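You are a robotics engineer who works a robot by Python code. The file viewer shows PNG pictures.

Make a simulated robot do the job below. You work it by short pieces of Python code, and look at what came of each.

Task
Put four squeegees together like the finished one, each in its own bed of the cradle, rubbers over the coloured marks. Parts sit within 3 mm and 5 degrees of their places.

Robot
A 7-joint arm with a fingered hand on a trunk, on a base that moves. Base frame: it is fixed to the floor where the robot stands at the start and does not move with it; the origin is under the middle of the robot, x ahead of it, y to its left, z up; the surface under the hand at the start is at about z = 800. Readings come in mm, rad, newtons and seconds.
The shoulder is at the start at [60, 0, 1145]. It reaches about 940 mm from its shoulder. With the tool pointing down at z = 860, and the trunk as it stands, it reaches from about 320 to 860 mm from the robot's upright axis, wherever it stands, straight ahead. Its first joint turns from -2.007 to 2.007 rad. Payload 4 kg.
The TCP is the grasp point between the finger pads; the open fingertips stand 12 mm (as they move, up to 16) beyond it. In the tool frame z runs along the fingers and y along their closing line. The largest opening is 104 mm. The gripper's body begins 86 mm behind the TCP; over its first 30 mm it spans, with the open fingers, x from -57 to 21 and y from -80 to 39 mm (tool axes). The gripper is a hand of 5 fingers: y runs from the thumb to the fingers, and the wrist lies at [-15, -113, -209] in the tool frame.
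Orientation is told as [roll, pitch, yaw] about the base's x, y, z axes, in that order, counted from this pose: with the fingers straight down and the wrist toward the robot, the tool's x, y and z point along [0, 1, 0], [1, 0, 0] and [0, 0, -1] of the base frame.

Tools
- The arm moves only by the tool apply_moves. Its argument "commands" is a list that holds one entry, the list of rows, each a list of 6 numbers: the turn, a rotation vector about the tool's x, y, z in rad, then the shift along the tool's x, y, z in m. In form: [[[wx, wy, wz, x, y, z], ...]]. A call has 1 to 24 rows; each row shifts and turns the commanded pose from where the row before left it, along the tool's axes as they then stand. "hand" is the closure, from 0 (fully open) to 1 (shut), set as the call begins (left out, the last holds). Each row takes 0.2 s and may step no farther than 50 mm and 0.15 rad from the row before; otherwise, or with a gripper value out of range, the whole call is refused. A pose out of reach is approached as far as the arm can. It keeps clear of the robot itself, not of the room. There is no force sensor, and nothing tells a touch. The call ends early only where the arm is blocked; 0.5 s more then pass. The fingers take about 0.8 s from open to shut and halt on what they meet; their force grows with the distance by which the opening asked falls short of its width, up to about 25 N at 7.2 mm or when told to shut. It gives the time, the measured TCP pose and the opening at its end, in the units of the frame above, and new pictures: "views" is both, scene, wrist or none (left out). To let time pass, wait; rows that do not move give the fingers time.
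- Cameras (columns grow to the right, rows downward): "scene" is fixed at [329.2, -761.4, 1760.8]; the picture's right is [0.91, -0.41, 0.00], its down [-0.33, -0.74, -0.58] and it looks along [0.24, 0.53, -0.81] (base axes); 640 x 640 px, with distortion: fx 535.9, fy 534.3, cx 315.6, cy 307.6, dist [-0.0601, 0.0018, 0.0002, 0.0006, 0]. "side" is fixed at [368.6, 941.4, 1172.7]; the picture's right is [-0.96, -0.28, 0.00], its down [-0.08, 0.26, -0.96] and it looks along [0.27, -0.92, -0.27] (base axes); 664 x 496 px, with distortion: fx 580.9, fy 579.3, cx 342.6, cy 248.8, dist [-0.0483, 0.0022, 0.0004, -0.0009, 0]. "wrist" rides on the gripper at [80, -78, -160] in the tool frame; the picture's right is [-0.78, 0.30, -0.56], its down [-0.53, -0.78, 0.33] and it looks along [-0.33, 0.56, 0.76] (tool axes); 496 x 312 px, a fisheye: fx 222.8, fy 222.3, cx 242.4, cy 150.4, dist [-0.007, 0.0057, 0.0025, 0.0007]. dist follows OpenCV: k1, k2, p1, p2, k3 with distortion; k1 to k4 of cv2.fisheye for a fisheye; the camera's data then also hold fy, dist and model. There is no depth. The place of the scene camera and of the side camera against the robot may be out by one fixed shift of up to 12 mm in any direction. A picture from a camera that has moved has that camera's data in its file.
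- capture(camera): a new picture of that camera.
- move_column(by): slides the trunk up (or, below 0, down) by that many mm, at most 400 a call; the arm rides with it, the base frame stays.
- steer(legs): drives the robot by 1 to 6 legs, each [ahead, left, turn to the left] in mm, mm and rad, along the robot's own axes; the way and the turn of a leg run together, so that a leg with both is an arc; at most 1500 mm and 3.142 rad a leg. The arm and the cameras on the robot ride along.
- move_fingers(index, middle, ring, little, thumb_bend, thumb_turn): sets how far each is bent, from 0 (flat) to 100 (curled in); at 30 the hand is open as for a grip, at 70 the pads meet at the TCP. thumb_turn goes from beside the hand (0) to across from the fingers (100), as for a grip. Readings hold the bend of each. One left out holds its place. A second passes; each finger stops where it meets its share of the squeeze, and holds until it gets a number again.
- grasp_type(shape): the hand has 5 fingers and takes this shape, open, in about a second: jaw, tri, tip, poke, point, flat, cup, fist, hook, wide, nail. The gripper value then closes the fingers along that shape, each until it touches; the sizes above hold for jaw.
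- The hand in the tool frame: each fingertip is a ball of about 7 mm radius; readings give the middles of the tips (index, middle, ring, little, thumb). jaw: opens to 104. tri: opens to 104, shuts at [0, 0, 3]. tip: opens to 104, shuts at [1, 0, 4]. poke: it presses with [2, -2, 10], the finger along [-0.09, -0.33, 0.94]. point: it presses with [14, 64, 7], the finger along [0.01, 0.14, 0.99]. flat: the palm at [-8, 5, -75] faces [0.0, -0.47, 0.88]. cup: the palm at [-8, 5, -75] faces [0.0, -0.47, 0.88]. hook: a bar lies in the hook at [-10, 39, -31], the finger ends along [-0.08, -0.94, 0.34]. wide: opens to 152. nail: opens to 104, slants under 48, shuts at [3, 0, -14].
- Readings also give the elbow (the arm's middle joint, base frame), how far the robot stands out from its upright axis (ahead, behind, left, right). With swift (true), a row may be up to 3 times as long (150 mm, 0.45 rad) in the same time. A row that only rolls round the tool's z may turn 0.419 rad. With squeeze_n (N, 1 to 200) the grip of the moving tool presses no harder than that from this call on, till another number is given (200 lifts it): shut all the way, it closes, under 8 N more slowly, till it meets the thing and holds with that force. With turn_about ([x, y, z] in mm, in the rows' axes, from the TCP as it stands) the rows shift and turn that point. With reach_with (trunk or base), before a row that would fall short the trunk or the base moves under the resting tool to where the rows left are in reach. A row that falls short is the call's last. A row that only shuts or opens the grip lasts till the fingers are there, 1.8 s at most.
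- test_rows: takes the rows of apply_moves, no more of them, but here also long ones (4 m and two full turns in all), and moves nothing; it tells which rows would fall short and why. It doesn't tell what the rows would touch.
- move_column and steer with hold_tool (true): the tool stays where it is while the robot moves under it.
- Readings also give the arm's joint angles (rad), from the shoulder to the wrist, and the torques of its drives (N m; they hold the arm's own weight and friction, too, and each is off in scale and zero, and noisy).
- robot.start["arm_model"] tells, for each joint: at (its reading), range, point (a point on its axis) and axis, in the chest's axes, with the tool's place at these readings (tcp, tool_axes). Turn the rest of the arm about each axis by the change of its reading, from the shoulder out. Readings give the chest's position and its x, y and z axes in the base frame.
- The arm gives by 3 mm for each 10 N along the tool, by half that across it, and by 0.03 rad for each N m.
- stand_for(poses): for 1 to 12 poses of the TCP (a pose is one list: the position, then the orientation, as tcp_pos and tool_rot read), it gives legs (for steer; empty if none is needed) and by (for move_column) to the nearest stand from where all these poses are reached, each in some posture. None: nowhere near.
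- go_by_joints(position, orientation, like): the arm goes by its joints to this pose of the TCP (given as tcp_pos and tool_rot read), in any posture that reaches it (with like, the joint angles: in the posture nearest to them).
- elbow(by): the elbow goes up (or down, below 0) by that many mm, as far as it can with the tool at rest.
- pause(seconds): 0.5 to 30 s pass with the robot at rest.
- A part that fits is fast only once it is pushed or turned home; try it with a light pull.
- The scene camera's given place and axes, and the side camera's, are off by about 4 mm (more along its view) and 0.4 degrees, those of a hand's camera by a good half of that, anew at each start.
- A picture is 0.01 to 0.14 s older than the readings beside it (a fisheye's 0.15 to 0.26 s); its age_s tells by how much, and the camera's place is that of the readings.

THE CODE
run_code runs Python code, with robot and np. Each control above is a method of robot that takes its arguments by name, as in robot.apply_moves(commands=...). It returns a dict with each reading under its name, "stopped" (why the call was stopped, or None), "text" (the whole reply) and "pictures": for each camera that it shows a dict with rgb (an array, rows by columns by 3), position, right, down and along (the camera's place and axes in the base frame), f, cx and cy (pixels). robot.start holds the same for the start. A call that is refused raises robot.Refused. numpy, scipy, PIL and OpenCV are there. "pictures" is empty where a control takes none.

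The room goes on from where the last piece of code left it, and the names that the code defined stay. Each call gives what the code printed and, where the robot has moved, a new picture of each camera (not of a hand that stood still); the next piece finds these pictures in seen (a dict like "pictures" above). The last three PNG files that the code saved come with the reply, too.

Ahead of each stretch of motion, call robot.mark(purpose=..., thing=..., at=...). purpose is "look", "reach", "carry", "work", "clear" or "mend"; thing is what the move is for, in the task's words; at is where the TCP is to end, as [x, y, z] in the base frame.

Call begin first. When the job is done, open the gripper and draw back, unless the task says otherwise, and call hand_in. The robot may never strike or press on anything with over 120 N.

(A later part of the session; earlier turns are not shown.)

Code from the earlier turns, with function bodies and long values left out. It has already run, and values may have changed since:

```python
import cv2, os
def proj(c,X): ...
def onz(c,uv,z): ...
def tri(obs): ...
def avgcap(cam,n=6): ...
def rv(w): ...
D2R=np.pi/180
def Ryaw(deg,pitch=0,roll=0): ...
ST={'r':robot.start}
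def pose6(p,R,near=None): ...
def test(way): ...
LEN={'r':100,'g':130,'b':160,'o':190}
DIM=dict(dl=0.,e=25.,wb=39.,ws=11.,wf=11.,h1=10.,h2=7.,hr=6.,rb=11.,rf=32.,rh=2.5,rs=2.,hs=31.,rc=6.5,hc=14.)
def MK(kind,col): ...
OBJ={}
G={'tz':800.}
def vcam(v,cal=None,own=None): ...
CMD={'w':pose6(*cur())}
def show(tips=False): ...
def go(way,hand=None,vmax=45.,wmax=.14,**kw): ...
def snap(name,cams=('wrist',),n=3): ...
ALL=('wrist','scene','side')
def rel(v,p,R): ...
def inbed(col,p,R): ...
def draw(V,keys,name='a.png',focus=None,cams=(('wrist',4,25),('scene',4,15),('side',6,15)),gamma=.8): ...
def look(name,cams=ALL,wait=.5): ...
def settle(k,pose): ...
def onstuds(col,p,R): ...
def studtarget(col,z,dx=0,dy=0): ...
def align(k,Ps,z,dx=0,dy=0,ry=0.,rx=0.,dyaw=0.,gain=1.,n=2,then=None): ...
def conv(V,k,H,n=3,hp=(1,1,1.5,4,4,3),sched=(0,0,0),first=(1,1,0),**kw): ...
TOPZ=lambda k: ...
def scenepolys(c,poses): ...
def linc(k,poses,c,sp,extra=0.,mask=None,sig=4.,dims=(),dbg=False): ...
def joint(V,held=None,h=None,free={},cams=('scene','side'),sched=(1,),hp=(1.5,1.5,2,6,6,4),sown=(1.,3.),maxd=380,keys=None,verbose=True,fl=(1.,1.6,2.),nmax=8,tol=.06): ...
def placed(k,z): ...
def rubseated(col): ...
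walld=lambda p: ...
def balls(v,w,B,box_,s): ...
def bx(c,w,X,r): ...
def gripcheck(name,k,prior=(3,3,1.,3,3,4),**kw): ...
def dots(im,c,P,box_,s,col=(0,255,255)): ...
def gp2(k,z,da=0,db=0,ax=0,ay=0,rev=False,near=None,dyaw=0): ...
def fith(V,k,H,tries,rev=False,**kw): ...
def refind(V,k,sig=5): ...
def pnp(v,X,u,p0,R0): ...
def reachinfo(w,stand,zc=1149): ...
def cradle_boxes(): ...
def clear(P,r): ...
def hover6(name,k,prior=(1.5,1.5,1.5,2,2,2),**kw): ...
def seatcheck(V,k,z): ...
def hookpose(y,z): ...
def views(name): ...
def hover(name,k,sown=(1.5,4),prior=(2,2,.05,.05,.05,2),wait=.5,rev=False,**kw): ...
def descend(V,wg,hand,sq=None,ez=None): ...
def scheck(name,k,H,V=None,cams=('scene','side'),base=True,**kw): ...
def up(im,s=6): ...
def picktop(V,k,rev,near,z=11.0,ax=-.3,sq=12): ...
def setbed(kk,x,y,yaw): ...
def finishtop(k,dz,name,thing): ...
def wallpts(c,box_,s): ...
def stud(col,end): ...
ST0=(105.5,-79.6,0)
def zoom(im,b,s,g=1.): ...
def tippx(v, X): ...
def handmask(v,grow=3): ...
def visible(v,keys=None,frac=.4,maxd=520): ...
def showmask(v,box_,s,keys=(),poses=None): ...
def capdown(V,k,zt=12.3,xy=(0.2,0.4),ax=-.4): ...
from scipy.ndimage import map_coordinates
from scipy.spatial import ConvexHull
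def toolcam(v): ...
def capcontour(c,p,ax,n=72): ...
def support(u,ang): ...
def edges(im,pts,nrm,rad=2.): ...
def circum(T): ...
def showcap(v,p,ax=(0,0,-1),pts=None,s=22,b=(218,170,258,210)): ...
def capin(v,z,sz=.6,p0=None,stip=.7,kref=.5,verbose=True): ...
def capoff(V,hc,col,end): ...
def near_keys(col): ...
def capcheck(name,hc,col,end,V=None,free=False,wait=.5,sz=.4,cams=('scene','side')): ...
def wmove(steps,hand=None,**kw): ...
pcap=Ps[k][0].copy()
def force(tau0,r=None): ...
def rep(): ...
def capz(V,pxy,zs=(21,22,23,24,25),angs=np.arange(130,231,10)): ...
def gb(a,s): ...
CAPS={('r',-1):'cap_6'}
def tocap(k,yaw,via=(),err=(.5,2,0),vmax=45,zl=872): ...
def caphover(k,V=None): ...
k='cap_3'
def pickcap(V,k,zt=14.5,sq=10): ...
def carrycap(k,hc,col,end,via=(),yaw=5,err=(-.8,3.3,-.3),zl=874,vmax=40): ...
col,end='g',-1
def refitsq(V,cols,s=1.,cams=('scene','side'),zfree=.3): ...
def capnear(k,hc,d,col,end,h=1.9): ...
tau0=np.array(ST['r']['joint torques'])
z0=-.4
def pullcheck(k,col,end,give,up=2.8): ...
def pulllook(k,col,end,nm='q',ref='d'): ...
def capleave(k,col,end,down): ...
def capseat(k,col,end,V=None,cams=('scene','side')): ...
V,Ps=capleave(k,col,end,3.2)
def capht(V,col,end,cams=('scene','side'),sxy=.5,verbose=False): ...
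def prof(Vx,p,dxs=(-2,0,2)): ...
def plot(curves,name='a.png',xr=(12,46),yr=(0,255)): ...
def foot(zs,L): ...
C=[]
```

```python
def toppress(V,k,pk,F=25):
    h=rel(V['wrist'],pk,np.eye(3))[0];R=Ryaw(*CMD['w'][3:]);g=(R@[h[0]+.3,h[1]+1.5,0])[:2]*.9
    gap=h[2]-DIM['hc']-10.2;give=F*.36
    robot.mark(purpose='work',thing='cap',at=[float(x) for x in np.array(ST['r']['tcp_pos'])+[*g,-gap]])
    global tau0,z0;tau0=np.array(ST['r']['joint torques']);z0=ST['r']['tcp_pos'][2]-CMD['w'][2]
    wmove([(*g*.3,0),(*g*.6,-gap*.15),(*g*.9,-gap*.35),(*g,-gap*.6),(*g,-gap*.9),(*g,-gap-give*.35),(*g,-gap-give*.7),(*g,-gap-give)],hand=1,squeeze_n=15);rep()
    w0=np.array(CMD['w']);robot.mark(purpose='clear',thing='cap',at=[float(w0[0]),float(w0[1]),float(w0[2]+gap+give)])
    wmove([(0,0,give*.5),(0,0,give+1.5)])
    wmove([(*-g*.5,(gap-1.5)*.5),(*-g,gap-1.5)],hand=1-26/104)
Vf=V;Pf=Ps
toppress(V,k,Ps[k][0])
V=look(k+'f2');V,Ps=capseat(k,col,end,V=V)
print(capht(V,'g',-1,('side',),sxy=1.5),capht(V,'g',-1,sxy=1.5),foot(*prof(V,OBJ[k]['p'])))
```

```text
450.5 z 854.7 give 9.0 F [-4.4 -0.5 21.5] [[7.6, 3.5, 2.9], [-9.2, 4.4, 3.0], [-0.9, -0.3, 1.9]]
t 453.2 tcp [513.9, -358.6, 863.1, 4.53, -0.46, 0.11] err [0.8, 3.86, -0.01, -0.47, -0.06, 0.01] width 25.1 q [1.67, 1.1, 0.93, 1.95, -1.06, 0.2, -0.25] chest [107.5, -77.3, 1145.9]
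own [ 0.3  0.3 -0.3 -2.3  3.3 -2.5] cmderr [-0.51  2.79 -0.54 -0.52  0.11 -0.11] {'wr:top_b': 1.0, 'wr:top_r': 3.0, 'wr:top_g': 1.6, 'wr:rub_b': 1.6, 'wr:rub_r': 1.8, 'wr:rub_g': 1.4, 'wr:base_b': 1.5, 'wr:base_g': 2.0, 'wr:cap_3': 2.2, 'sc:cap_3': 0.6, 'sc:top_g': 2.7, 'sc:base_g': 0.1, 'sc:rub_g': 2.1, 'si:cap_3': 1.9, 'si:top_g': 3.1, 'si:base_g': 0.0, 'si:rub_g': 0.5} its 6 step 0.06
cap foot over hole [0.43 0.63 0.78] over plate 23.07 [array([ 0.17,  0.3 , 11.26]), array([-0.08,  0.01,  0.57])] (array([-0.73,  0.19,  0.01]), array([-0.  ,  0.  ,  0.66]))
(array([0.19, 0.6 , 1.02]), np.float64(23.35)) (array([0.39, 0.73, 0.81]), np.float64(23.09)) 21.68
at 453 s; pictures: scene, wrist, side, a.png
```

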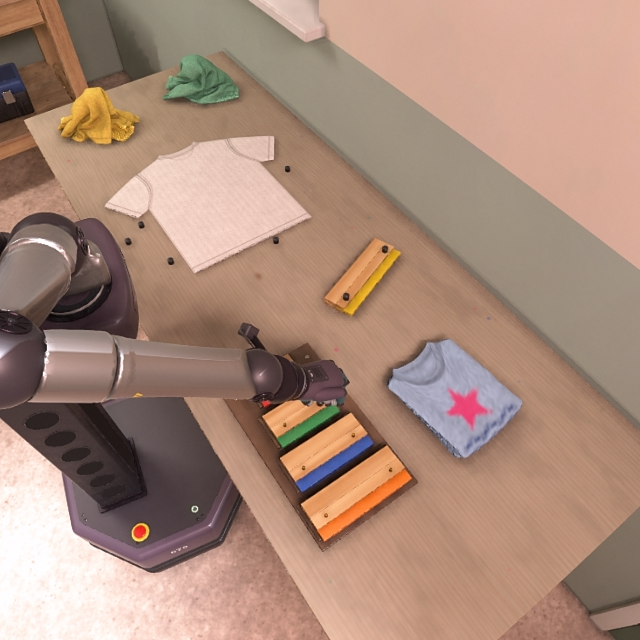

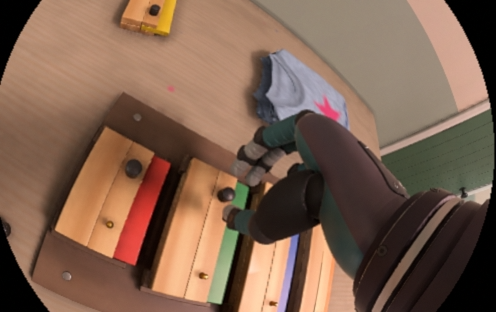

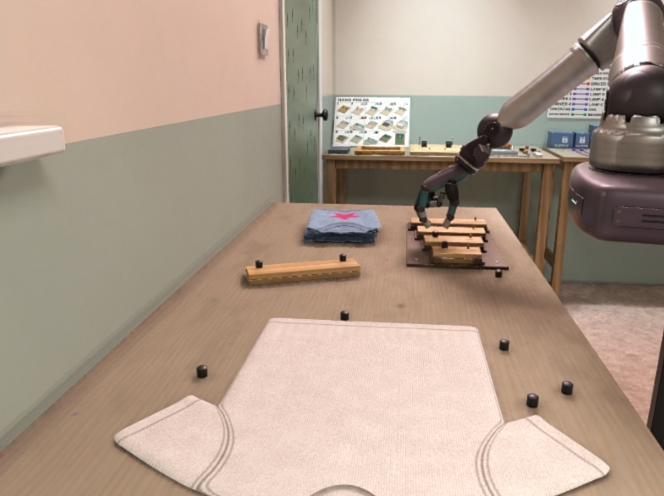

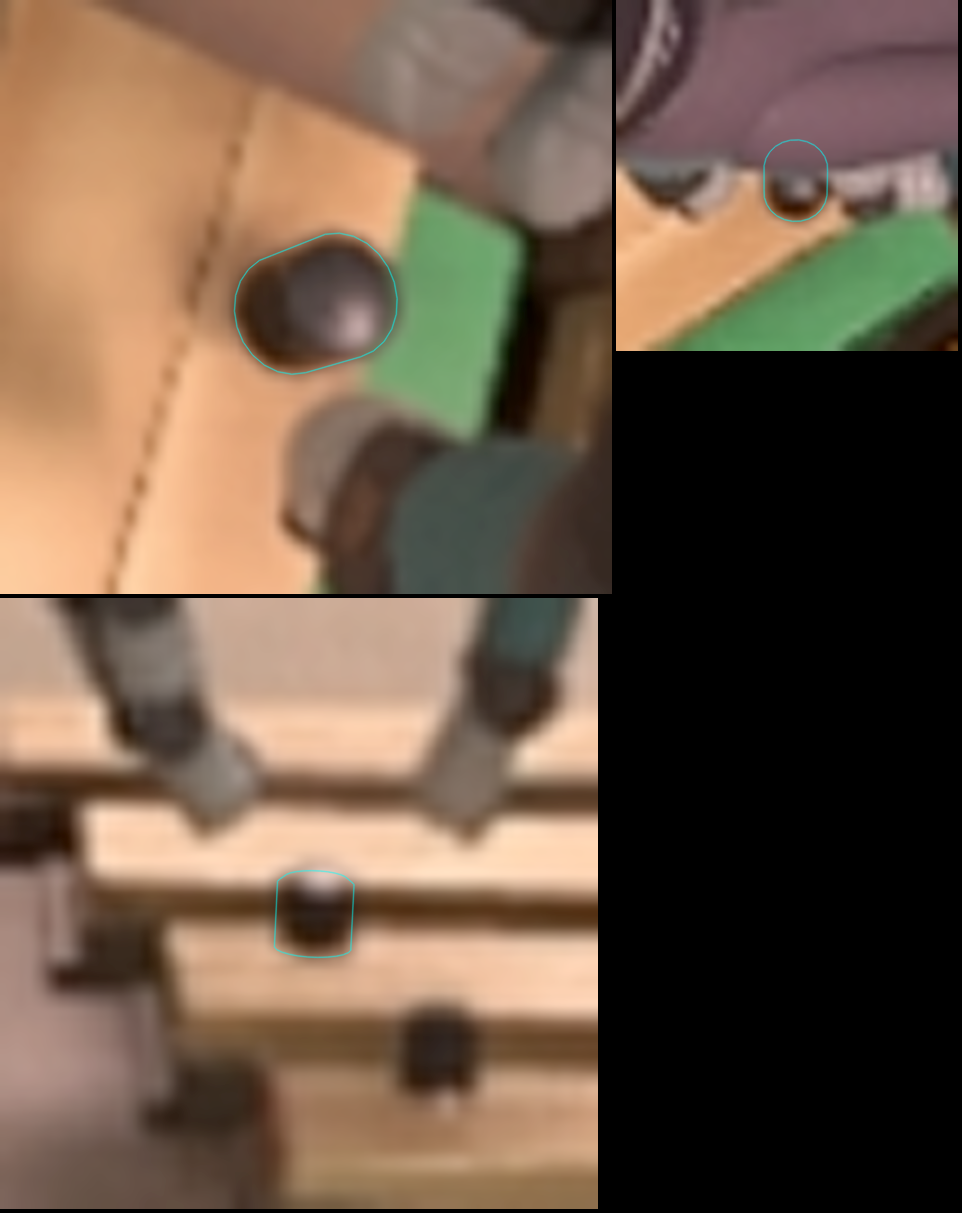

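```python
LEN['y']=220
Vs=views('cap_3h');cs=vcam(Vs['scene']);csd=vcam(Vs['side'])
cy=[tri([(cs,u),(csd,v)]) if False else None for u,v in ()]
pa=onz(cs,(346.3,297.0),G['tz']+29);pb=onz(cs,(384.6,249.3),G['tz']+29);print(pa,pb,np.linalg.norm(pa-pb))
mid=(pa+pb)/2;ex=(pa-pb)/np.linalg.norm(pa-pb);Ry=np.c_[ex,np.cross([0,0,1],ex),[0,0,1]]
OBJ['top_y']=dict(mk=MK('top','y'),p=np.r_[mid[:2],G['tz']+11.3],R=Ry,dz=11.3)
OBJ['rub_y']=dict(mk=rubseated('y'),p=np.r_[mid[:2],G['tz']+8],R=Ry,dz=8)
for j,p in (('cap_8',pa),('cap_9',pb)): OBJ[j]=dict(mk=OBJ['cap_0']['mk'],p=np.r_[p[:2],G['tz']+22.5],R=np.eye(3),dz=22.5)
YK=['top_y','rub_y','cap_8','cap_9']
for nm in ('cap_3f2','c6h','c6g','c6f','c6b','cap_3h'):
    Vx=views(nm);own=Vx['wrist']['own'].copy()
    fr={'top_y':[3,3,1,.3,.3,2],'rub_y':[3,3,.3,.05,.05,2],'cap_8':[2,2,3,.2,.2,.05],'cap_9':[2,2,3,.2,.2,.05]}
    Px=joint(Vx,free=fr,sched=(3,2,1,0,0),nmax=14,keys=YK+(near_keys('r') if nm not in('c6h','c6g','cap_3h') else []),verbose=True)
    for j in ('top_y','rub_y'): settle(j,Px[j])
    T=Px['top_y'];print(nm,'top z',round(T[0][2]-G['tz'],2),[((Px[j][0]-T[0])@T[1]-[85*e,0,DIM['h1']]).round(2).tolist() for j,e in (('cap_8',1),('cap_9',-1))],[round(Px[j][0][2]-G['tz'],2) for j in ('cap_8','cap_9')])
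    for j in ('cap_8','cap_9'): settle(j,Px[j])
    if nm=='c6h': draw(Vx,YK,cams=(('wrist',5,15),('scene',6,10),('side',8,10)))
    Vx['wrist']['own']=own
```

```text
[ 673.93718401 -151.92700673  830.46438382] [817.98088943 -62.85966433 830.46438382] 169.35637145460086
own [ 0.3  0.3 -0.1 -1.3  2.9 -1.9] cmderr [-0.54  2.79 -0.34 -0.49  0.08 -0.06] {'wr:top_r': 2.1, 'wr:top_g': 1.6, 'wr:rub_r': 1.8, 'wr:rub_g': 0.6, 'wr:base_g': 1.2, 'wr:cap_8': 2.3, 'sc:top_y': 1.4, 'sc:rub_y': 2.1, 'sc:cap_8': 1.1, 'sc:cap_9': 1.2, 'si:top_y': 1.6, 'si:rub_y': 0.6, 'si:cap_8': 2.6, 'si:cap_9': 1.9} its 17 step 0.06
cap_3f2 top z 11.06 [[-0.99, -0.89, -0.63], [-0.6, -1.57, -0.01]] [np.float64(21.49), np.float64(22.02)]
own [ 0.5 -0.6 -0.3 -3.8 -2.4 -2.5] cmderr [ 1.02  1.56 -0.77 -0.7  -0.07 -0.16] {'wr:top_y': 4.2, 'wr:rub_y': 1.4, 'wr:cap_8': 2.0, 'sc:top_y': 1.8, 'sc:rub_y': 2.3, 'sc:cap_8': 1.1, 'sc:cap_9': 0.6, 'si:top_y': 1.3, 'si:rub_y': 0.7, 'si:cap_8': 2.2, 'si:cap_9': 1.2} its 17 step 0.28
c6h top z 10.82 [[-0.3, -0.19, 0.28], [-0.48, -1.06, 0.09]] [np.float64(21.98), np.float64(22.05)]
own [ 0.7  0.6 -0.9 -8.5  3.1 -4. ] cmderr [-0.38  2.37  0.28 -0.85  0.23 -0.38] {'wr:top_y': 5.0, 'wr:rub_y': 1.2, 'wr:cap_8': 1.8, 'sc:top_y': 1.3, 'sc:rub_y': 1.3, 'sc:cap_8': 1.6, 'sc:cap_9': 1.3, 'si:top_y': 1.2, 'si:rub_y': 0.8, 'si:cap_8': 2.5, 'si:cap_9': 1.4} its 17 step 0.15
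c6g top z 10.87 [[-0.3, -0.24, 0.44], [-0.39, -1.14, -0.05]] [np.float64(22.2), np.float64(21.97)]
own [ 1.3 -0.1 -0.1  0.1 -1.   2.2] cmderr [-0.21  2.73 -0.56 -0.48  0.26  0.12] {'wr:top_r': 5.7, 'wr:top_g': 1.9, 'wr:rub_r': 2.3, 'wr:rub_g': 2.9, 'wr:base_g': 3.1, 'wr:base_r': 0.9, 'wr:cap_8': 2.0, 'sc:top_y': 1.6, 'sc:rub_y': 1.5, 'sc:cap_8': 2.0, 'sc:cap_9': 0.9, 'si:top_y': 1.7, 'si:rub_y': 0.4, 'si:cap_8': 3.4, 'si:cap_9': 1.8} its 17 step 0.16
c6f top z 11.19 [[-1.36, -1.32, 0.05], [-0.69, -1.49, -0.23]] [np.float64(22.26), np.float64(21.95)]
own [ 0.3 -0.6 -0.  -0.8  1.4  0.5] cmderr [-1.1   3.45 -0.35 -0.58  0.36  0.16] {'wr:top_r': 5.4, 'wr:top_g': 2.6, 'wr:rub_r': 2.3, 'wr:rub_g': 2.5, 'wr:base_g': 2.8, 'wr:base_r': 1.5, 'wr:cap_8': 2.2, 'sc:top_y': 1.5, 'sc:rub_y': 1.6, 'sc:cap_8': 1.5, 'sc:cap_9': 1.0, 'si:top_y': 1.5, 'si:rub_y': 0.5, 'si:cap_8': 3.6, 'si:cap_9': 1.8} its 17 step 0.13
c6b top z 11.08 [[-1.1, -0.91, -0.04], [-0.65, -1.68, -0.06]] [np.float64(22.09), np.float64(22.0)]
own [0. 0. 0. 0. 0. 0.] cmderr [ 1.18  2.28  0.69 -0.38  0.32 -0.03] {'sc:top_y': 1.8, 'sc:rub_y': 1.0, 'sc:cap_8': 0.5, 'sc:cap_9': 1.1, 'si:top_y': 1.1, 'si:rub_y': 0.4, 'si:cap_8': 2.8, 'si:cap_9': 2.1} its 17 step 0.16
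cap_3h top z 11.16 [[-0.97, -0.9, -0.28], [-0.67, -1.54, -0.13]] [np.float64(21.92), np.float64(22.0)]
at 453 s; pictures: a.png
```

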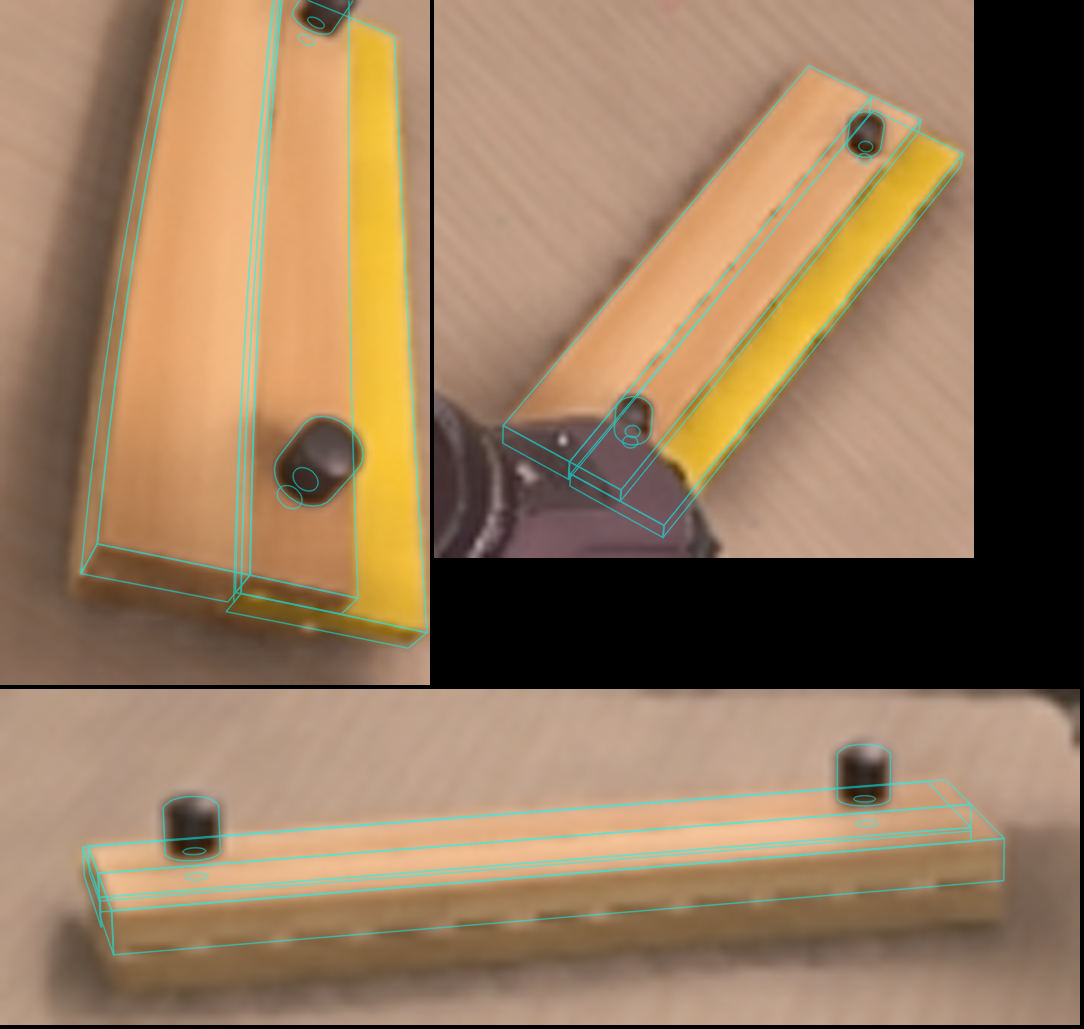

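```python
for j in YK: OBJ[j]['old']=True
OBJ['base_g']['p'][:2]=OBJ['top_g']['p'][:2]
for j in CAPS.values(): OBJ[j]['dz']=DIM['pt']+23.1;OBJ[j]['p'][2]=G['tz']+OBJ[j]['dz']
def tocap(k,yaw,via=(),err=(1.5,2,0.2),vmax=45,zl=872):
    pc=OBJ[k]['p'];w0=np.array(CMD['w']);wh=np.array([pc[0]-err[0],pc[1]-err[1],G['tz']+30.5-err[2],yaw,-.5,0])
    nx=np.array(via[0][:2] if via else wh[:2]);u=(nx-w0[:2])/np.linalg.norm(nx-w0[:2]);pv=np.array(via[-1][:2] if via else w0[:2]);u2=(wh[:2]-pv)/np.linalg.norm(wh[:2]-pv)
    way=[[*(w0[:2]+u*20),zl,*w0[3:]]]+[[x,y,zl,yw,-.5,0] for x,y,yw in via]+[[*(wh[:2]-u2*35),zl-10,yaw,-.5,0],list(wh)]
    tt=test(way);assert 'every row' in tt,tt
    robot.mark(purpose='reach',thing='cap',at=[float(pc[0]),float(pc[1]),G['tz']+14.5])
    go(way,vmax=vmax)
    return caphover(k)
k='cap_4';V=tocap(k,5)
```

```text
t 457.3 tcp [602.8, 91.6, 832.5, 4.53, -0.52, -0.11] err [2.08, 2.85, 0.74, -0.47, -0.02, -0.11] width 25.1 q [-0.38, 0.84, 0.04, 2.04, 0.55, -0.43, -0.26] chest [108.6, -74.7, 1145.7]
  bend [60.0, 60.0, 95.0, 96.0, 61.0, 100.0] tips [[8.1, 20.3, 4.4], [-8.4, 20.1, 4.1], [-25.1, -6.5, -55.6], [-36.2, -7.8, -61.8], [-0.2, -21.3, 3.0]] tau [-1.16, -15.42, -1.15, -4.63, -0.23, -1.05, -0.32]
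own [ 1.8 -0.9 -1.  -0.4 -0.7  0. ] cmderr [ 1.89  2.2  -0.28 -0.51  0.05  0.12] {'wr:cap_4': 2.2, 'sc:cap_4': 1.1, 'si:cap_4': 3.8} its 14 step 0.21
moved [-0.16  0.47  0.01] in tool [ 0.25 -0.77 30.  ] [25.8 26.1 26.9]
at 457 s; pictures: scene, wrist, side, a.png
```

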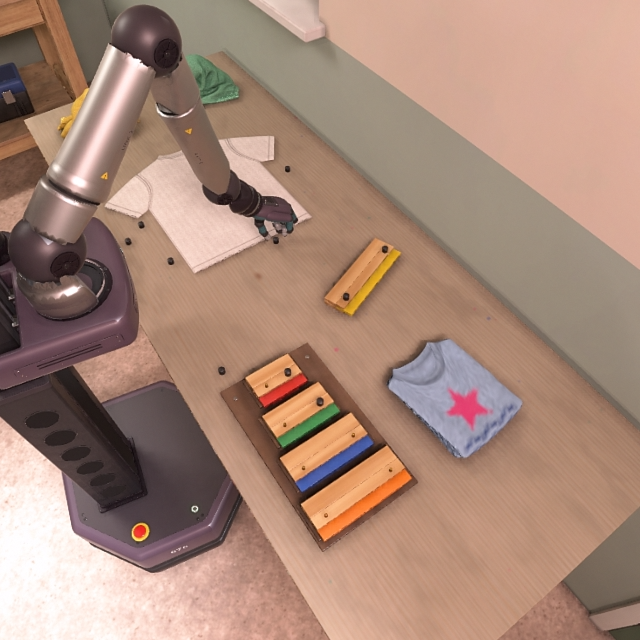

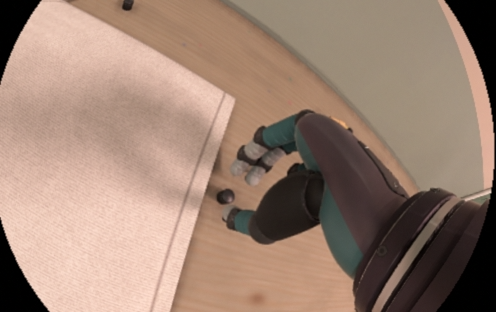

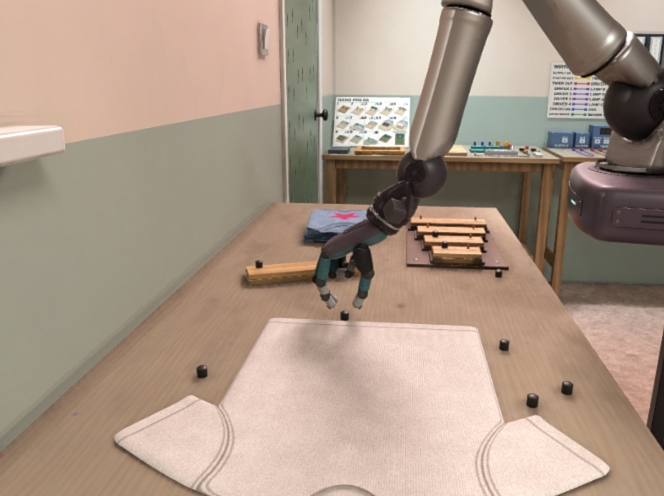

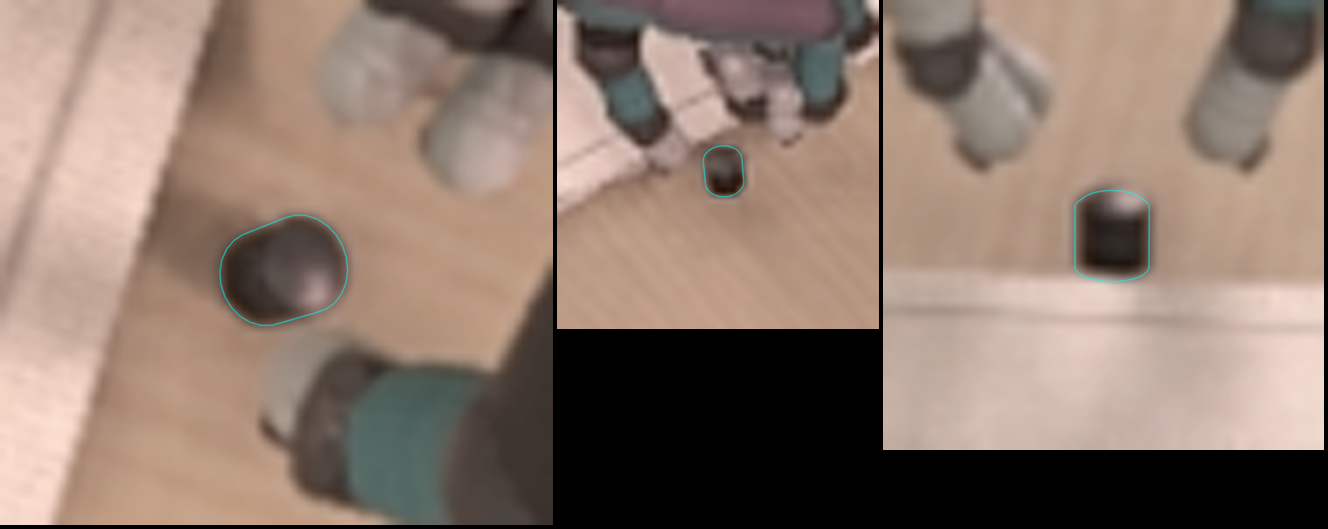

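```python
V,hc=pickcap(V,k,zt=14.4)
assert 12.3<hc[2]<15.6
col,end='b',-1
V,hc,d=carrycap(k,hc,col,end,err=(-1,3.3,-.5))
```

```text
t 460.2 tcp [602.1, 91.7, 816.0, 4.53, -0.4, -0.11] err [2.65, 2.53, -0.14, -0.47, 0.05, 0.01] width 6.8 q [-0.37, 0.89, 0.05, 2.02, 0.53, -0.46, -0.24] chest [108.5, -74.7, 1145.7]
  bend [68.0, 68.0, 99.0, 100.0, 68.0, 100.0] tips [[8.6, 9.9, 4.3], [-9.5, 10.7, 3.7], [-25.2, -7.0, -60.6], [-35.1, -6.9, -66.7], [-0.1, -9.7, 3.0]] tau [-1.12, -15.58, -0.9, -4.58, -0.22, -0.96, -0.33]
cap by reading [-0.74 -1.28 14.1 ]
cap in hand [-0.64  1.32 14.48] tips [-0.8   2.34] 12.06 res [0.2, -0.3, -0.4, -0.2, 0.2, 0.2, 0.2, 0.5, 1.2, -0.4, 0.2, 0.3, 0.5]
t 465.5 tcp [540.8, -445.1, 873.1, 4.53, -0.52, 0.23] err [-1.76, 2.99, 0.54, -0.47, -0.12, 0.13] width 0.1 q [1.69, 1.26, 1.06, 1.65, -0.86, 0.46, -0.59] chest [107.1, -78.3, 1144.8]
  bend [70.0, 71.0, 100.0, 100.0, 70.0, 100.0] tips [[8.6, 4.2, 4.1], [-8.5, 2.9, 3.0], [-25.7, -3.9, -65.1], [-37.6, -4.5, -69.7], [0.2, -3.9, 1.7]] tau [-1.08, -16.64, 6.14, -3.98, 0.07, -0.91, -0.3]
cap in hand [ 0.36  5.25 14.46] tips [-0.04  4.76] 8.66 res [-0.9, 1.5, -0.9, -0.9, 1.5, 1.0, 0.5, 0.0, -0.1, -0.6, 0.6, 1.6, 1.9]
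own [ 1.  -1.1 -1.3 -4.6  5.1 -1. ] cmderr [-2.61  2.89 -0.14 -0.56  0.19 -0.14] {'wr:top_o': 2.9, 'wr:top_b': 2.7, 'wr:top_g': 2.1, 'wr:rub_b': 1.4, 'wr:rub_g': 1.9, 'wr:base_b': 0.6, 'sc:top_b': 1.9, 'sc:base_b': 0.0, 'si:top_b': 2.2, 'si:base_b': 0.0} its 7 step 0.04
top_b (array([ 1.49, -0.3 , 11.11]), array([ 0.06,  0.11, -0.01]))
base_b (array([ 1.32, -0.88, -0.  ]), array([0.  , 0.  , 0.08]))
cap over stud tip [ 2.27  0.43 18.39]
at 465 s; pictures: scene, wrist, side, a.png
```

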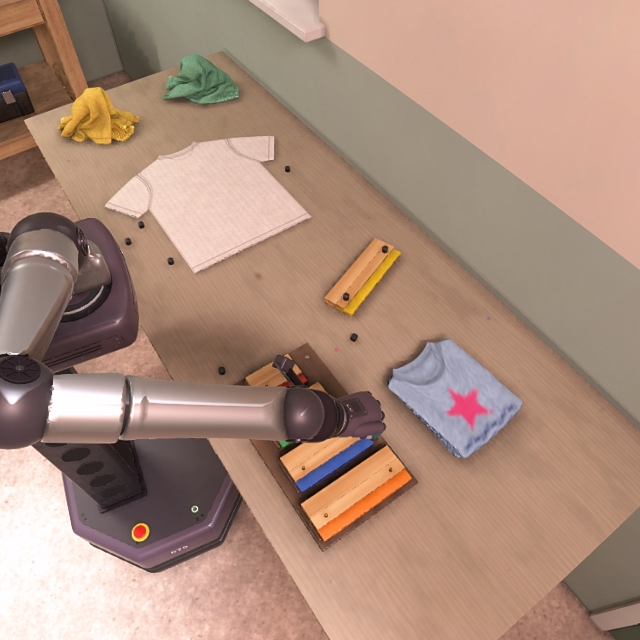

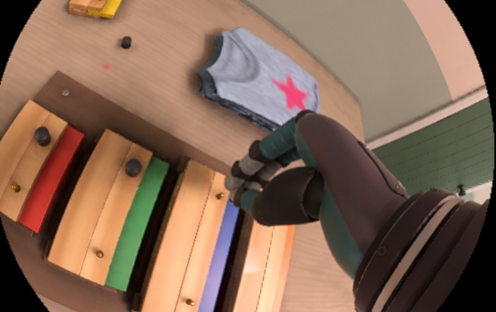

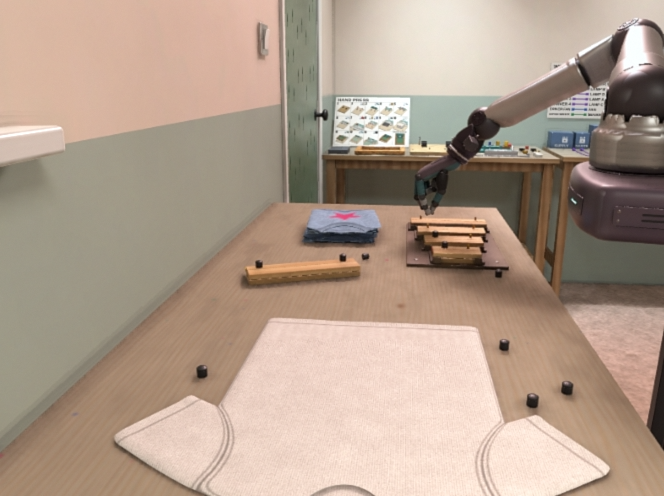

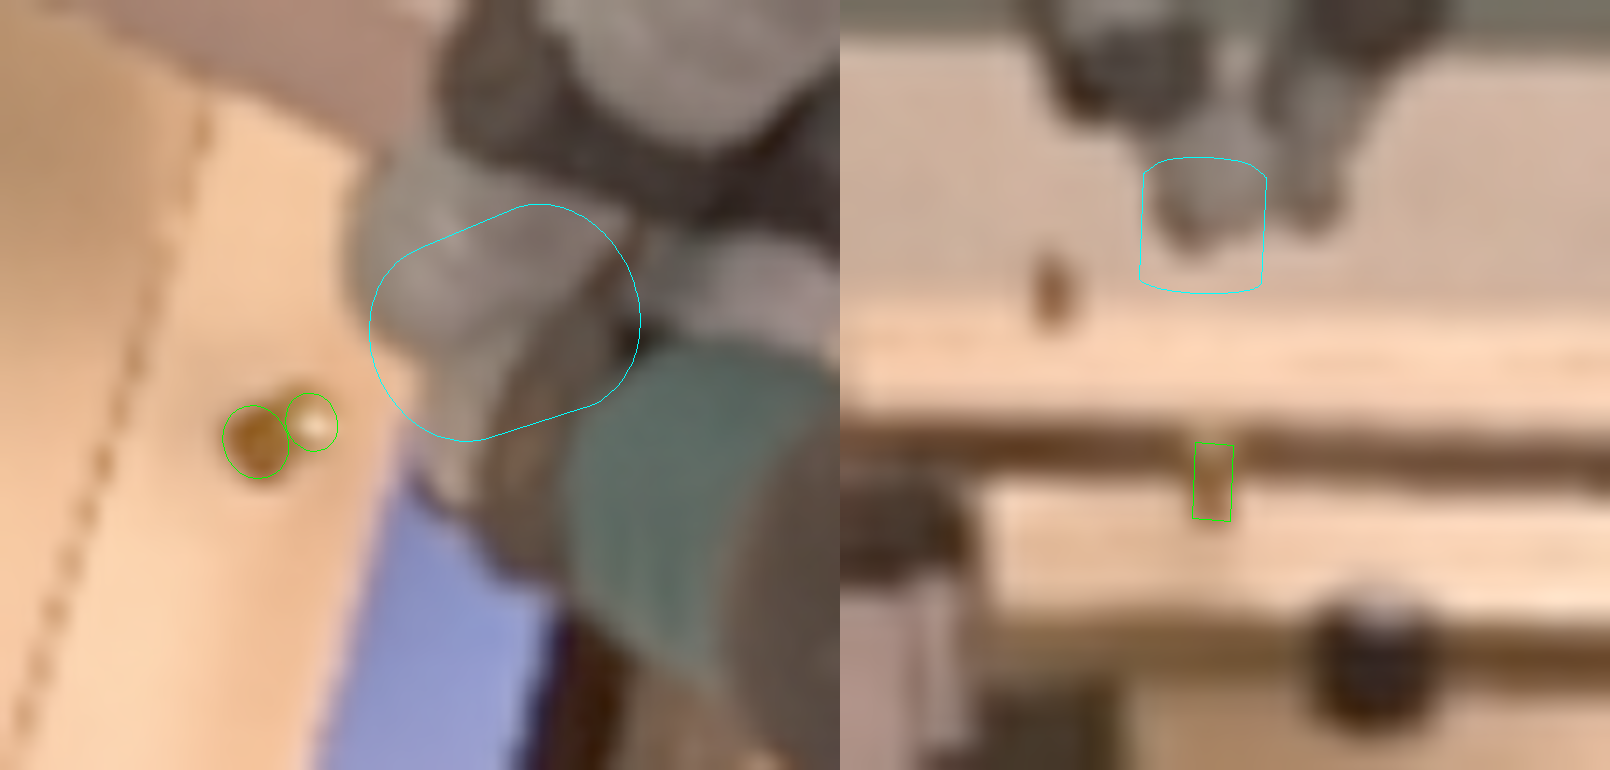

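```python
cs,cd,cw=vcam(V['scene']),vcam(V['side']),vcam(V['wrist'])
X,res=tri([(cs,(353.3,337.3)),(cd,(365.5,256.3)),(cw,(126.3,42.5))]);print(X,res,X[2]-G['tz'])
Vn=snap('lost',ALL,n=8)
sc,_=avgcap('scene',8);sd,_=avgcap('side',8)
ims=[zoom(Vn['wrist']['raw']['rgb'],(112,28,141,57),18,.6),zoom(sc['rgb'],(344,328,363,347),27,.6)[:513,:513],zoom(sd['rgb'],(356,247,375,266),27,.6)[:513,:513]]
Vo=views('c6f');ref=[zoom(Vo['wrist']['raw']['rgb'],(197,20,226,49),18,.6),zoom(views('tod')['scene']['raw']['rgb'],(324,329,343,348),27,.6),zoom(views('tod')['side']['raw']['rgb'],(373,251,392,270),27,.6)]
f=lambda L:np.hstack([i[:513,:513] for i in L])
cv2.imwrite('a.png',np.vstack([f(ims),f(ref)])[...,::-1])
```

```text
[ 648.21486113 -240.32983951  807.54190382] [array([0.02, 0.34]), array([-0.24, -0.16]), array([-0.42, -0.14])] 6.077519999603055
at 465 s; pictures: a.png
```

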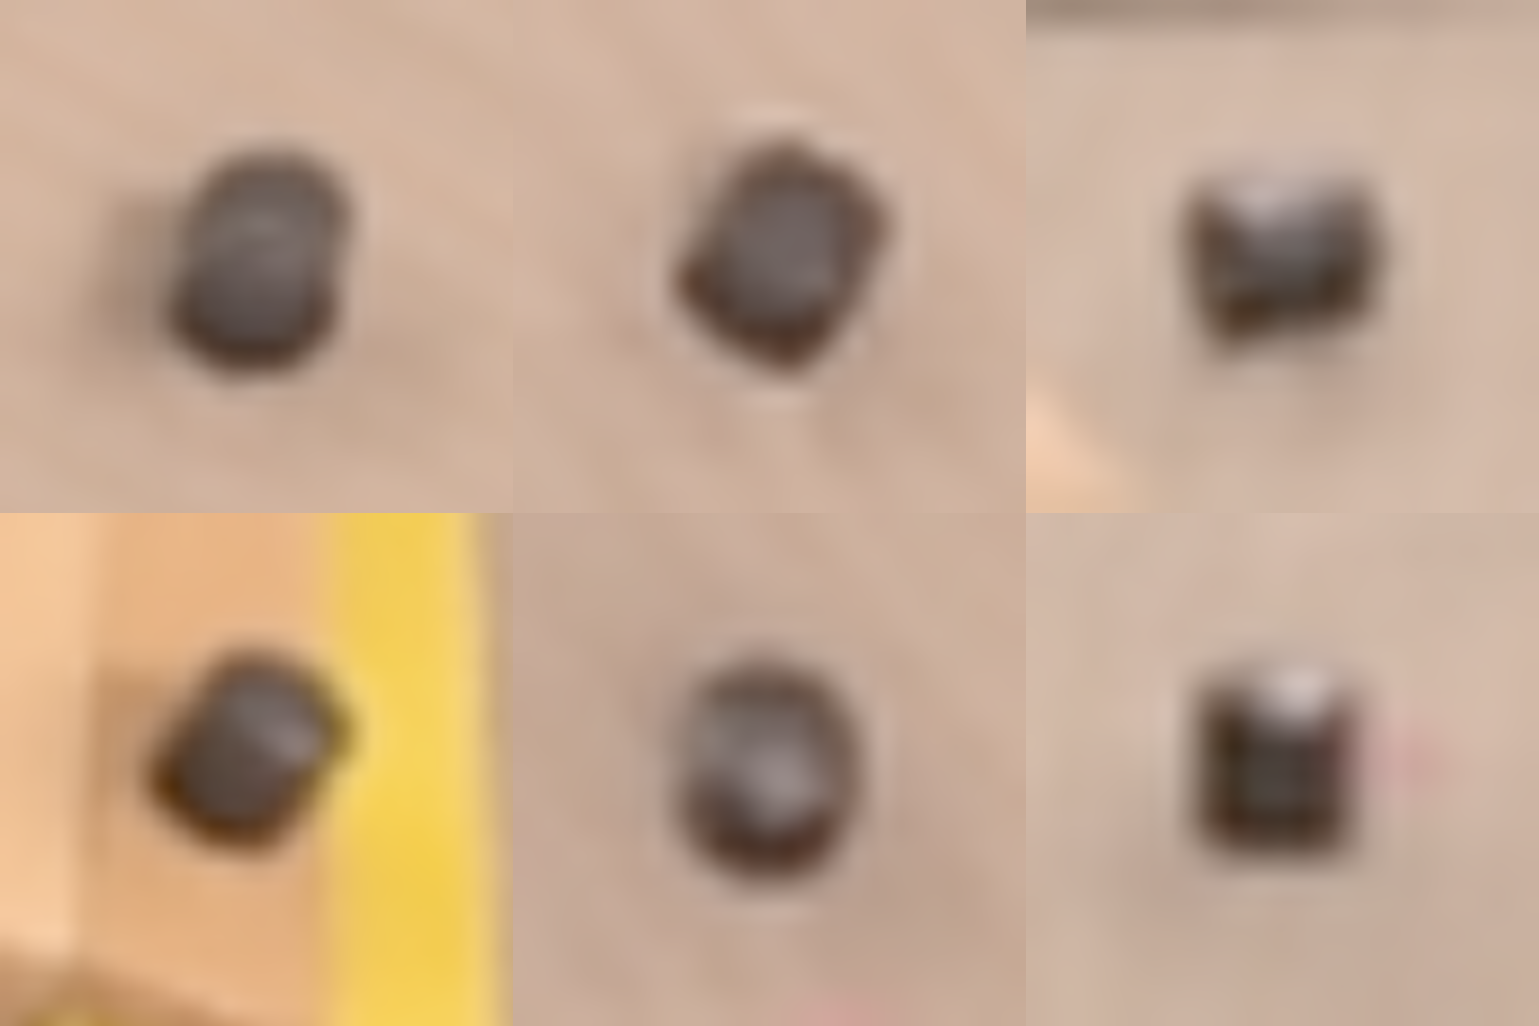

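```python
def lying(xy,phi):
    a=np.array([np.cos(phi*D2R),np.sin(phi*D2R),0]);b=np.cross([0,0,1],a);R=np.c_[b,np.cross(a,b),a]
    return np.r_[xy[:2],G['tz']+DIM['rc']]-a*DIM['hc']/2,R
def hullres(c,im,p,R,n=24):
    A=np.arange(n)*2*np.pi/n;t=np.linspace(0,2*np.pi,90,endpoint=False);ring=np.cos(t)[:,None]*R[:,0]+np.sin(t)[:,None]*R[:,1]
    X=np.vstack([p+r*ring+z*R[:,2] for r,z in ((DIM['rc'],0),(DIM['rc'],DIM['hc']-1),(DIM['rc']-1.2,DIM['hc']))]);u=proj(c,X);return u[ConvexHull(u).vertices]
def silcost(c,im,u,S=8):
    m=u.mean(0).round().astype(int);r=int(np.abs(u-m).max())+4;x0,y0=m-r;n=2*r+1
    M=np.zeros((n*S,n*S),np.uint8);cv2.fillPoly(M,[(((u-[x0,y0]+.5)*S-.5)*16).round().astype(np.int32)],255,cv2.LINE_8,4)
    M=cv2.GaussianBlur(cv2.resize(M.astype(np.float32)/255,(n,n),interpolation=cv2.INTER_AREA),(0,0),.6)
    I=im[y0:y0+n,x0:x0+n].astype(float);L=I[...,0];bg=np.median(L[M<.02]);D=np.clip((bg-L)/(bg-75),0,1)
    return (D-M).ravel(),n
from scipy.optimize import minimize
cams3=[(cw,Vn['wrist']['raw']['rgb']),(cs,sc['rgb']),(cd,sd['rgb'])]
def cost(x,phi,cams): 
    p,R=lying(x,phi);return sum((silcost(c,im,hullres(c,im,p,R))[0]**2).sum() for c,im in cams)
out=[]
for phi in range(0,360,15):
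    r=minimize(cost,X[:2],args=(phi,cams3),method='Nelder-Mead',options=dict(xatol=.05,fatol=.01,initial_simplex=X[:2]+np.array([[0,0],[1,0],[0,1]])));out.append((phi,round(r.fun,2),r.x.round(1).tolist()))
print(out)
best=min(out,key=lambda t:t[1]);p,R=lying(np.array(best[2]),best[0]);ims=[]
for c,im in cams3:
    u=hullres(c,im,p,R);m=u.mean(0).round().astype(int);h=13 if c is cw else 9;s=500//(2*h);b=(m[0]-h,m[1]-h,m[0]+h,m[1]+h);z=zoom(im,b,s,.6)
    cv2.polylines(z,[((u-b[:2]+.5)*s-.5).round().astype(np.int32)],True,(0,255,255),1);ims.append(z[:480,:480])
cv2.imwrite('a.png',np.hstack(ims)[...,::-1])
```

```text
[(0, np.float64(24.36), [648.3, -239.8]), (15, np.float64(22.57), [648.3, -239.7]), (30, np.float64(16.68), [648.3, -239.8]), (45, np.float64(17.46), [648.5, -239.8]), (60, np.float64(21.63), [647.9, -239.7]), (75, np.float64(26.16), [648.2, -239.8]), (90, np.float64(29.07), [647.7, -239.5]), (105, np.float64(30.11), [647.7, -240.0]), (120, np.float64(29.9), [648.3, -239.7]), (135, np.float64(28.21), [647.9, -239.5]), (150, np.float64(29.27), [647.5, -239.2]), (165, np.float64(27.85), [647.5, -239.4]), (180, np.float64(26.07), [647.5, -239.6]), (195, np.float64(24.55), [647.8, -240.0]), (210, np.float64(17.74), [647.8, -240.1]), (225, np.float64(17.65), [647.7, -240.5]), (240, np.float64(21.63), [647.7, -240.6]), (255, np.float64(25.66), [647.7, -240.6]), (270, np.float64(27.99), [648.0, -240.6]), (285, np.float64(29.69), [648.2, -240.2]), (300, np.float64(29.98), [648.2, -240.3]), (315, np.float64(28.96), [648.1, -240.3]), (330, np.float64(29.6), [647.8, -239.6]), (345, np.float64(27.21), [648.0, -239.6])]
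at 465 s; pictures: a.png
```

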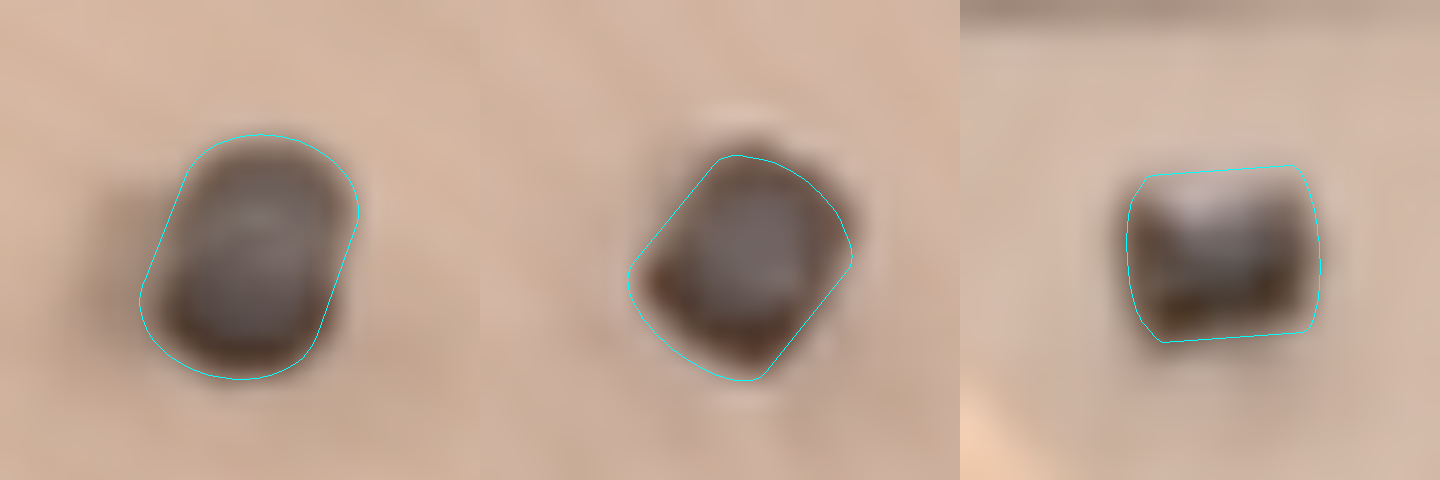

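```python
def avgf(cam,n):
    return np.mean([robot.capture(camera=cam)['pictures'][cam]['rgb'].astype(float) for i in range(n)],0)
Aw=avgf('wrist',16);As=avgf('scene',12);Ad=avgf('side',12)
p,R=lying(np.array([648.3,-239.9]),37);ims=[]
def stretch(A,b,s,lo=20,hi=110):
    L=A[b[1]:b[3],b[0]:b[2]].mean(2);x=np.clip((L-lo)/(hi-lo),0,1);x=cv2.resize(x,None,fx=s,fy=s,interpolation=cv2.INTER_NEAREST);return np.repeat((x*255).astype(np.uint8)[...,None],3,2)
t=np.linspace(0,2*np.pi,40);ring=np.cos(t)[:,None]*R[:,0]+np.sin(t)[:,None]*R[:,1]
for c,A,h in ((cw,Aw,9),(cs,As,7),(cd,Ad,7)):
    m=proj(c,p+R[:,2]*6.3).round().astype(int);b=(m[0]-h,m[1]-h,m[0]+h,m[1]+h);s=504//(2*h);z=stretch(A,b,s)
    for zz,colr in ((0,(255,0,0)),(12.6,(0,200,0))):
        for rr in (6.7,2.5):
            u=proj(c,p+zz*R[:,2]+rr*ring);cv2.polylines(z,[((u-b[:2]+.5)*s-.5).round().astype(np.int32)],True,colr,1)
    ims.append(z)
    if c is cw: print(A[b[1]:b[3],b[0]+2:b[2]-2].mean(2).round().astype(int))
cv2.imwrite('a.png',np.hstack(ims)[...,::-1])
```

```text
[[154 155 156 155 153 153 153 152 152 154 155 156 156 156]
 [152 152 153 154 153 154 154 153 153 154 154 155 157 157]
 [151 150 150 150 152 152 151 146 144 146 152 155 155 156]
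 [152 151 149 148 143 123 105  97  98 100 123 143 152 154]
 [150 150 147 140 107  72  58  56  58  59  74 106 138 154]
 [135 133 128 113  71  50  51  52  53  53  54  75 121 154]
 [114 111 104  82  56  53  56  58  58  57  55  59 101 153]
 [107 101  92  67  57  60  64  70  69  62  60  62  99 150]
 [105  99  88  63  59  60  57  59  63  65  63  71 108 146]
 [105  97  85  62  51  51  53  59  65  64  59  75 119 143]
 [101  93  73  47  42  45  49  52  55  55  52  75 125 143]
 [ 96  87  60  37  37  40  44  44  46  45  41  65 126 142]
 [ 98  87  53  31  33  36  39  40  40  38  34  64 127 139]
 [103  94  65  34  26  30  32  34  34  33  41  81 128 134]
 [113 109  96  66  38  27  24  24  27  40  74 111 130 130]
 [124 124 125 111  83  60  53  55  60  81 113 131 133 133]
 [132 133 136 137 130 114 114 121 121 125 131 134 135 136]
 [139 137 138 143 144 140 139 137 133 133 135 134 135 139]]
at 465 s; pictures: a.png
```

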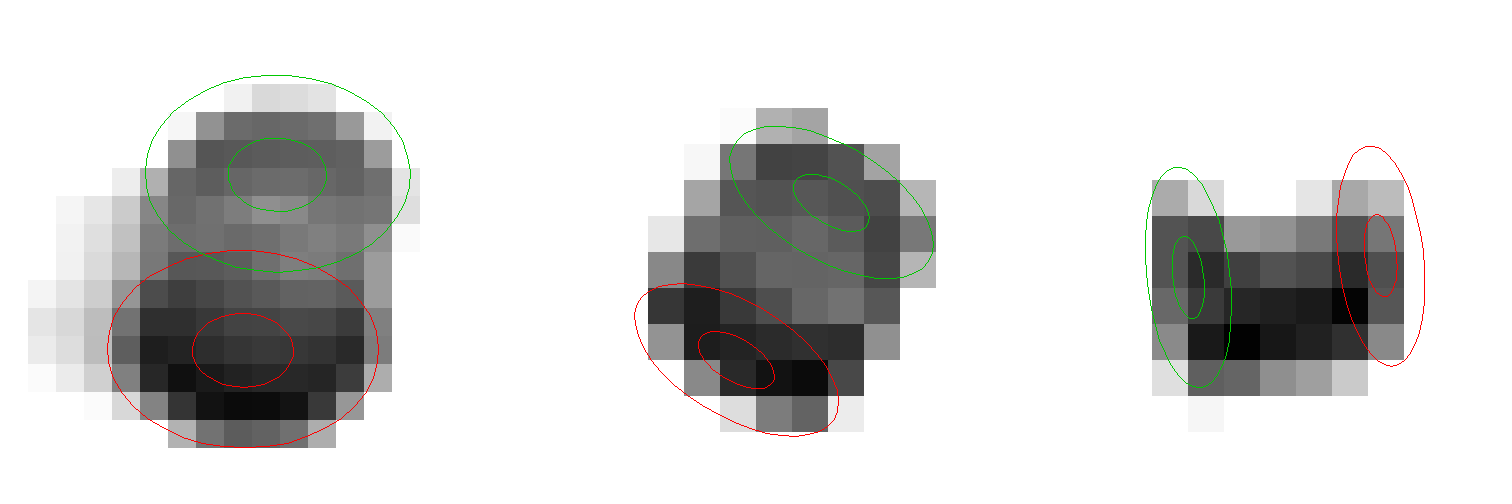

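```python
PC=np.array([648.0,-240.0,G['tz']+DIM['rc']]);PIN=np.array([1,0,3.6])
def rolled(c,yaw,th,pin=PIN):
    R=Ryaw(yaw,0,0)@rv([0,th*D2R,0]);return np.array(pose6(np.array(c)-R@pin,R,yaw))
w_look=rolled(PC+[0,0,48],-53,0);w_h=rolled(PC+[0,0,20],-53,32);w_g=rolled(PC,-53,32);w_e=rolled(PC+[0,0,3],-53,-42)
print(w_look.round(1),w_g.round(1),w_e.round(1))
for w in (w_look,w_g,w_e): print(reachinfo(w,ST0))
print(test([list(w_look)])[:200]);print(test([list(w_look),list(w_h),list(w_g),list(rolled(PC,-53,0)),list(w_e)])[:400])
pts={'camera':(90,-85,-160),'camlow':(100,-70,-145),'palm-x':(-57,0,-86),'palm-x2':(-57,-60,-116),'littlePIP':(-54,22,-42),'ringPIP':(-36,28,-34),'midPIP':(-18,32,-30),'wrist':(-15,-113,-209)}
for w in (w_g,w_e):
    R=Ryaw(*w[3:]);print({a:(w[:3]+R@b-[0,0,G['tz']]).round().tolist() for a,b in pts.items()})
```

```text
[ 647.2 -240.6  859.8  -53.     0.     0. ] [ 645.8 -241.7  810.7  -53.     0.    32. ] [ 649.3 -239.   814.5  -53.    -0.   -42. ]
(np.float64(0.79), [-0.32, 0.97, -0.64, 1.86, -0.19, 0.01, 1.15])
(np.float64(0.68), [0.68, 1.07, 0.27, 1.98, -0.01, -0.68, 0.48])
(np.float64(1.22), [-0.56, 1.47, -0.89, 1.35, 0.02, 0.79, 0.89])
every row is in reach
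fingertips at the last pose, as now bent (base frame): [[657.0, -238.0, 854.0], [642.0, -248.0, 855.0], [626.0, -252.0, 924.0], [615.0, -258.0, 929.0], [646.0, -238.0, 856.0]]
every row is in reach
fingertips at the last pose, as now bent (base frame): [[655.0, -240.0, 804.0], [645.0, -246.0, 817.0], [667.0, -220.0, 878.0], [662.0, -223.0, 890.0], [647.0, -237.0, 812.0]]
{'camera': [588.0, -179.0, 193.0], 'camlow': [610.0, -181.0, 185.0], 'palm-x': [571.0, -298.0, 52.0], 'palm-x2': [522.0, -260.0, 77.0], 'littlePIP': [605.0, -300.0, 16.0], 'ringPIP': [624.0, -293.0, 19.0], 'midPIP': [640.0, -286.0, 25.0], 'wrist': [479.0, -226.0, 179.0]}
{'camera': [737.0, -66.0, 72.0], 'camlow': [744.0, -80.0, 54.0], 'palm-x': [661.0, -230.0, 115.0], 'palm-x2': [641.0, -170.0, 137.0], 'littlePIP': [653.0, -264.0, 80.0], 'ringPIP': [663.0, -264.0, 62.0], 'midPIP': [674.0, -261.0, 47.0], 'wrist': [684.0, -71.0, 178.0]}
at 465 s; pictures: scene, wrist, side
```

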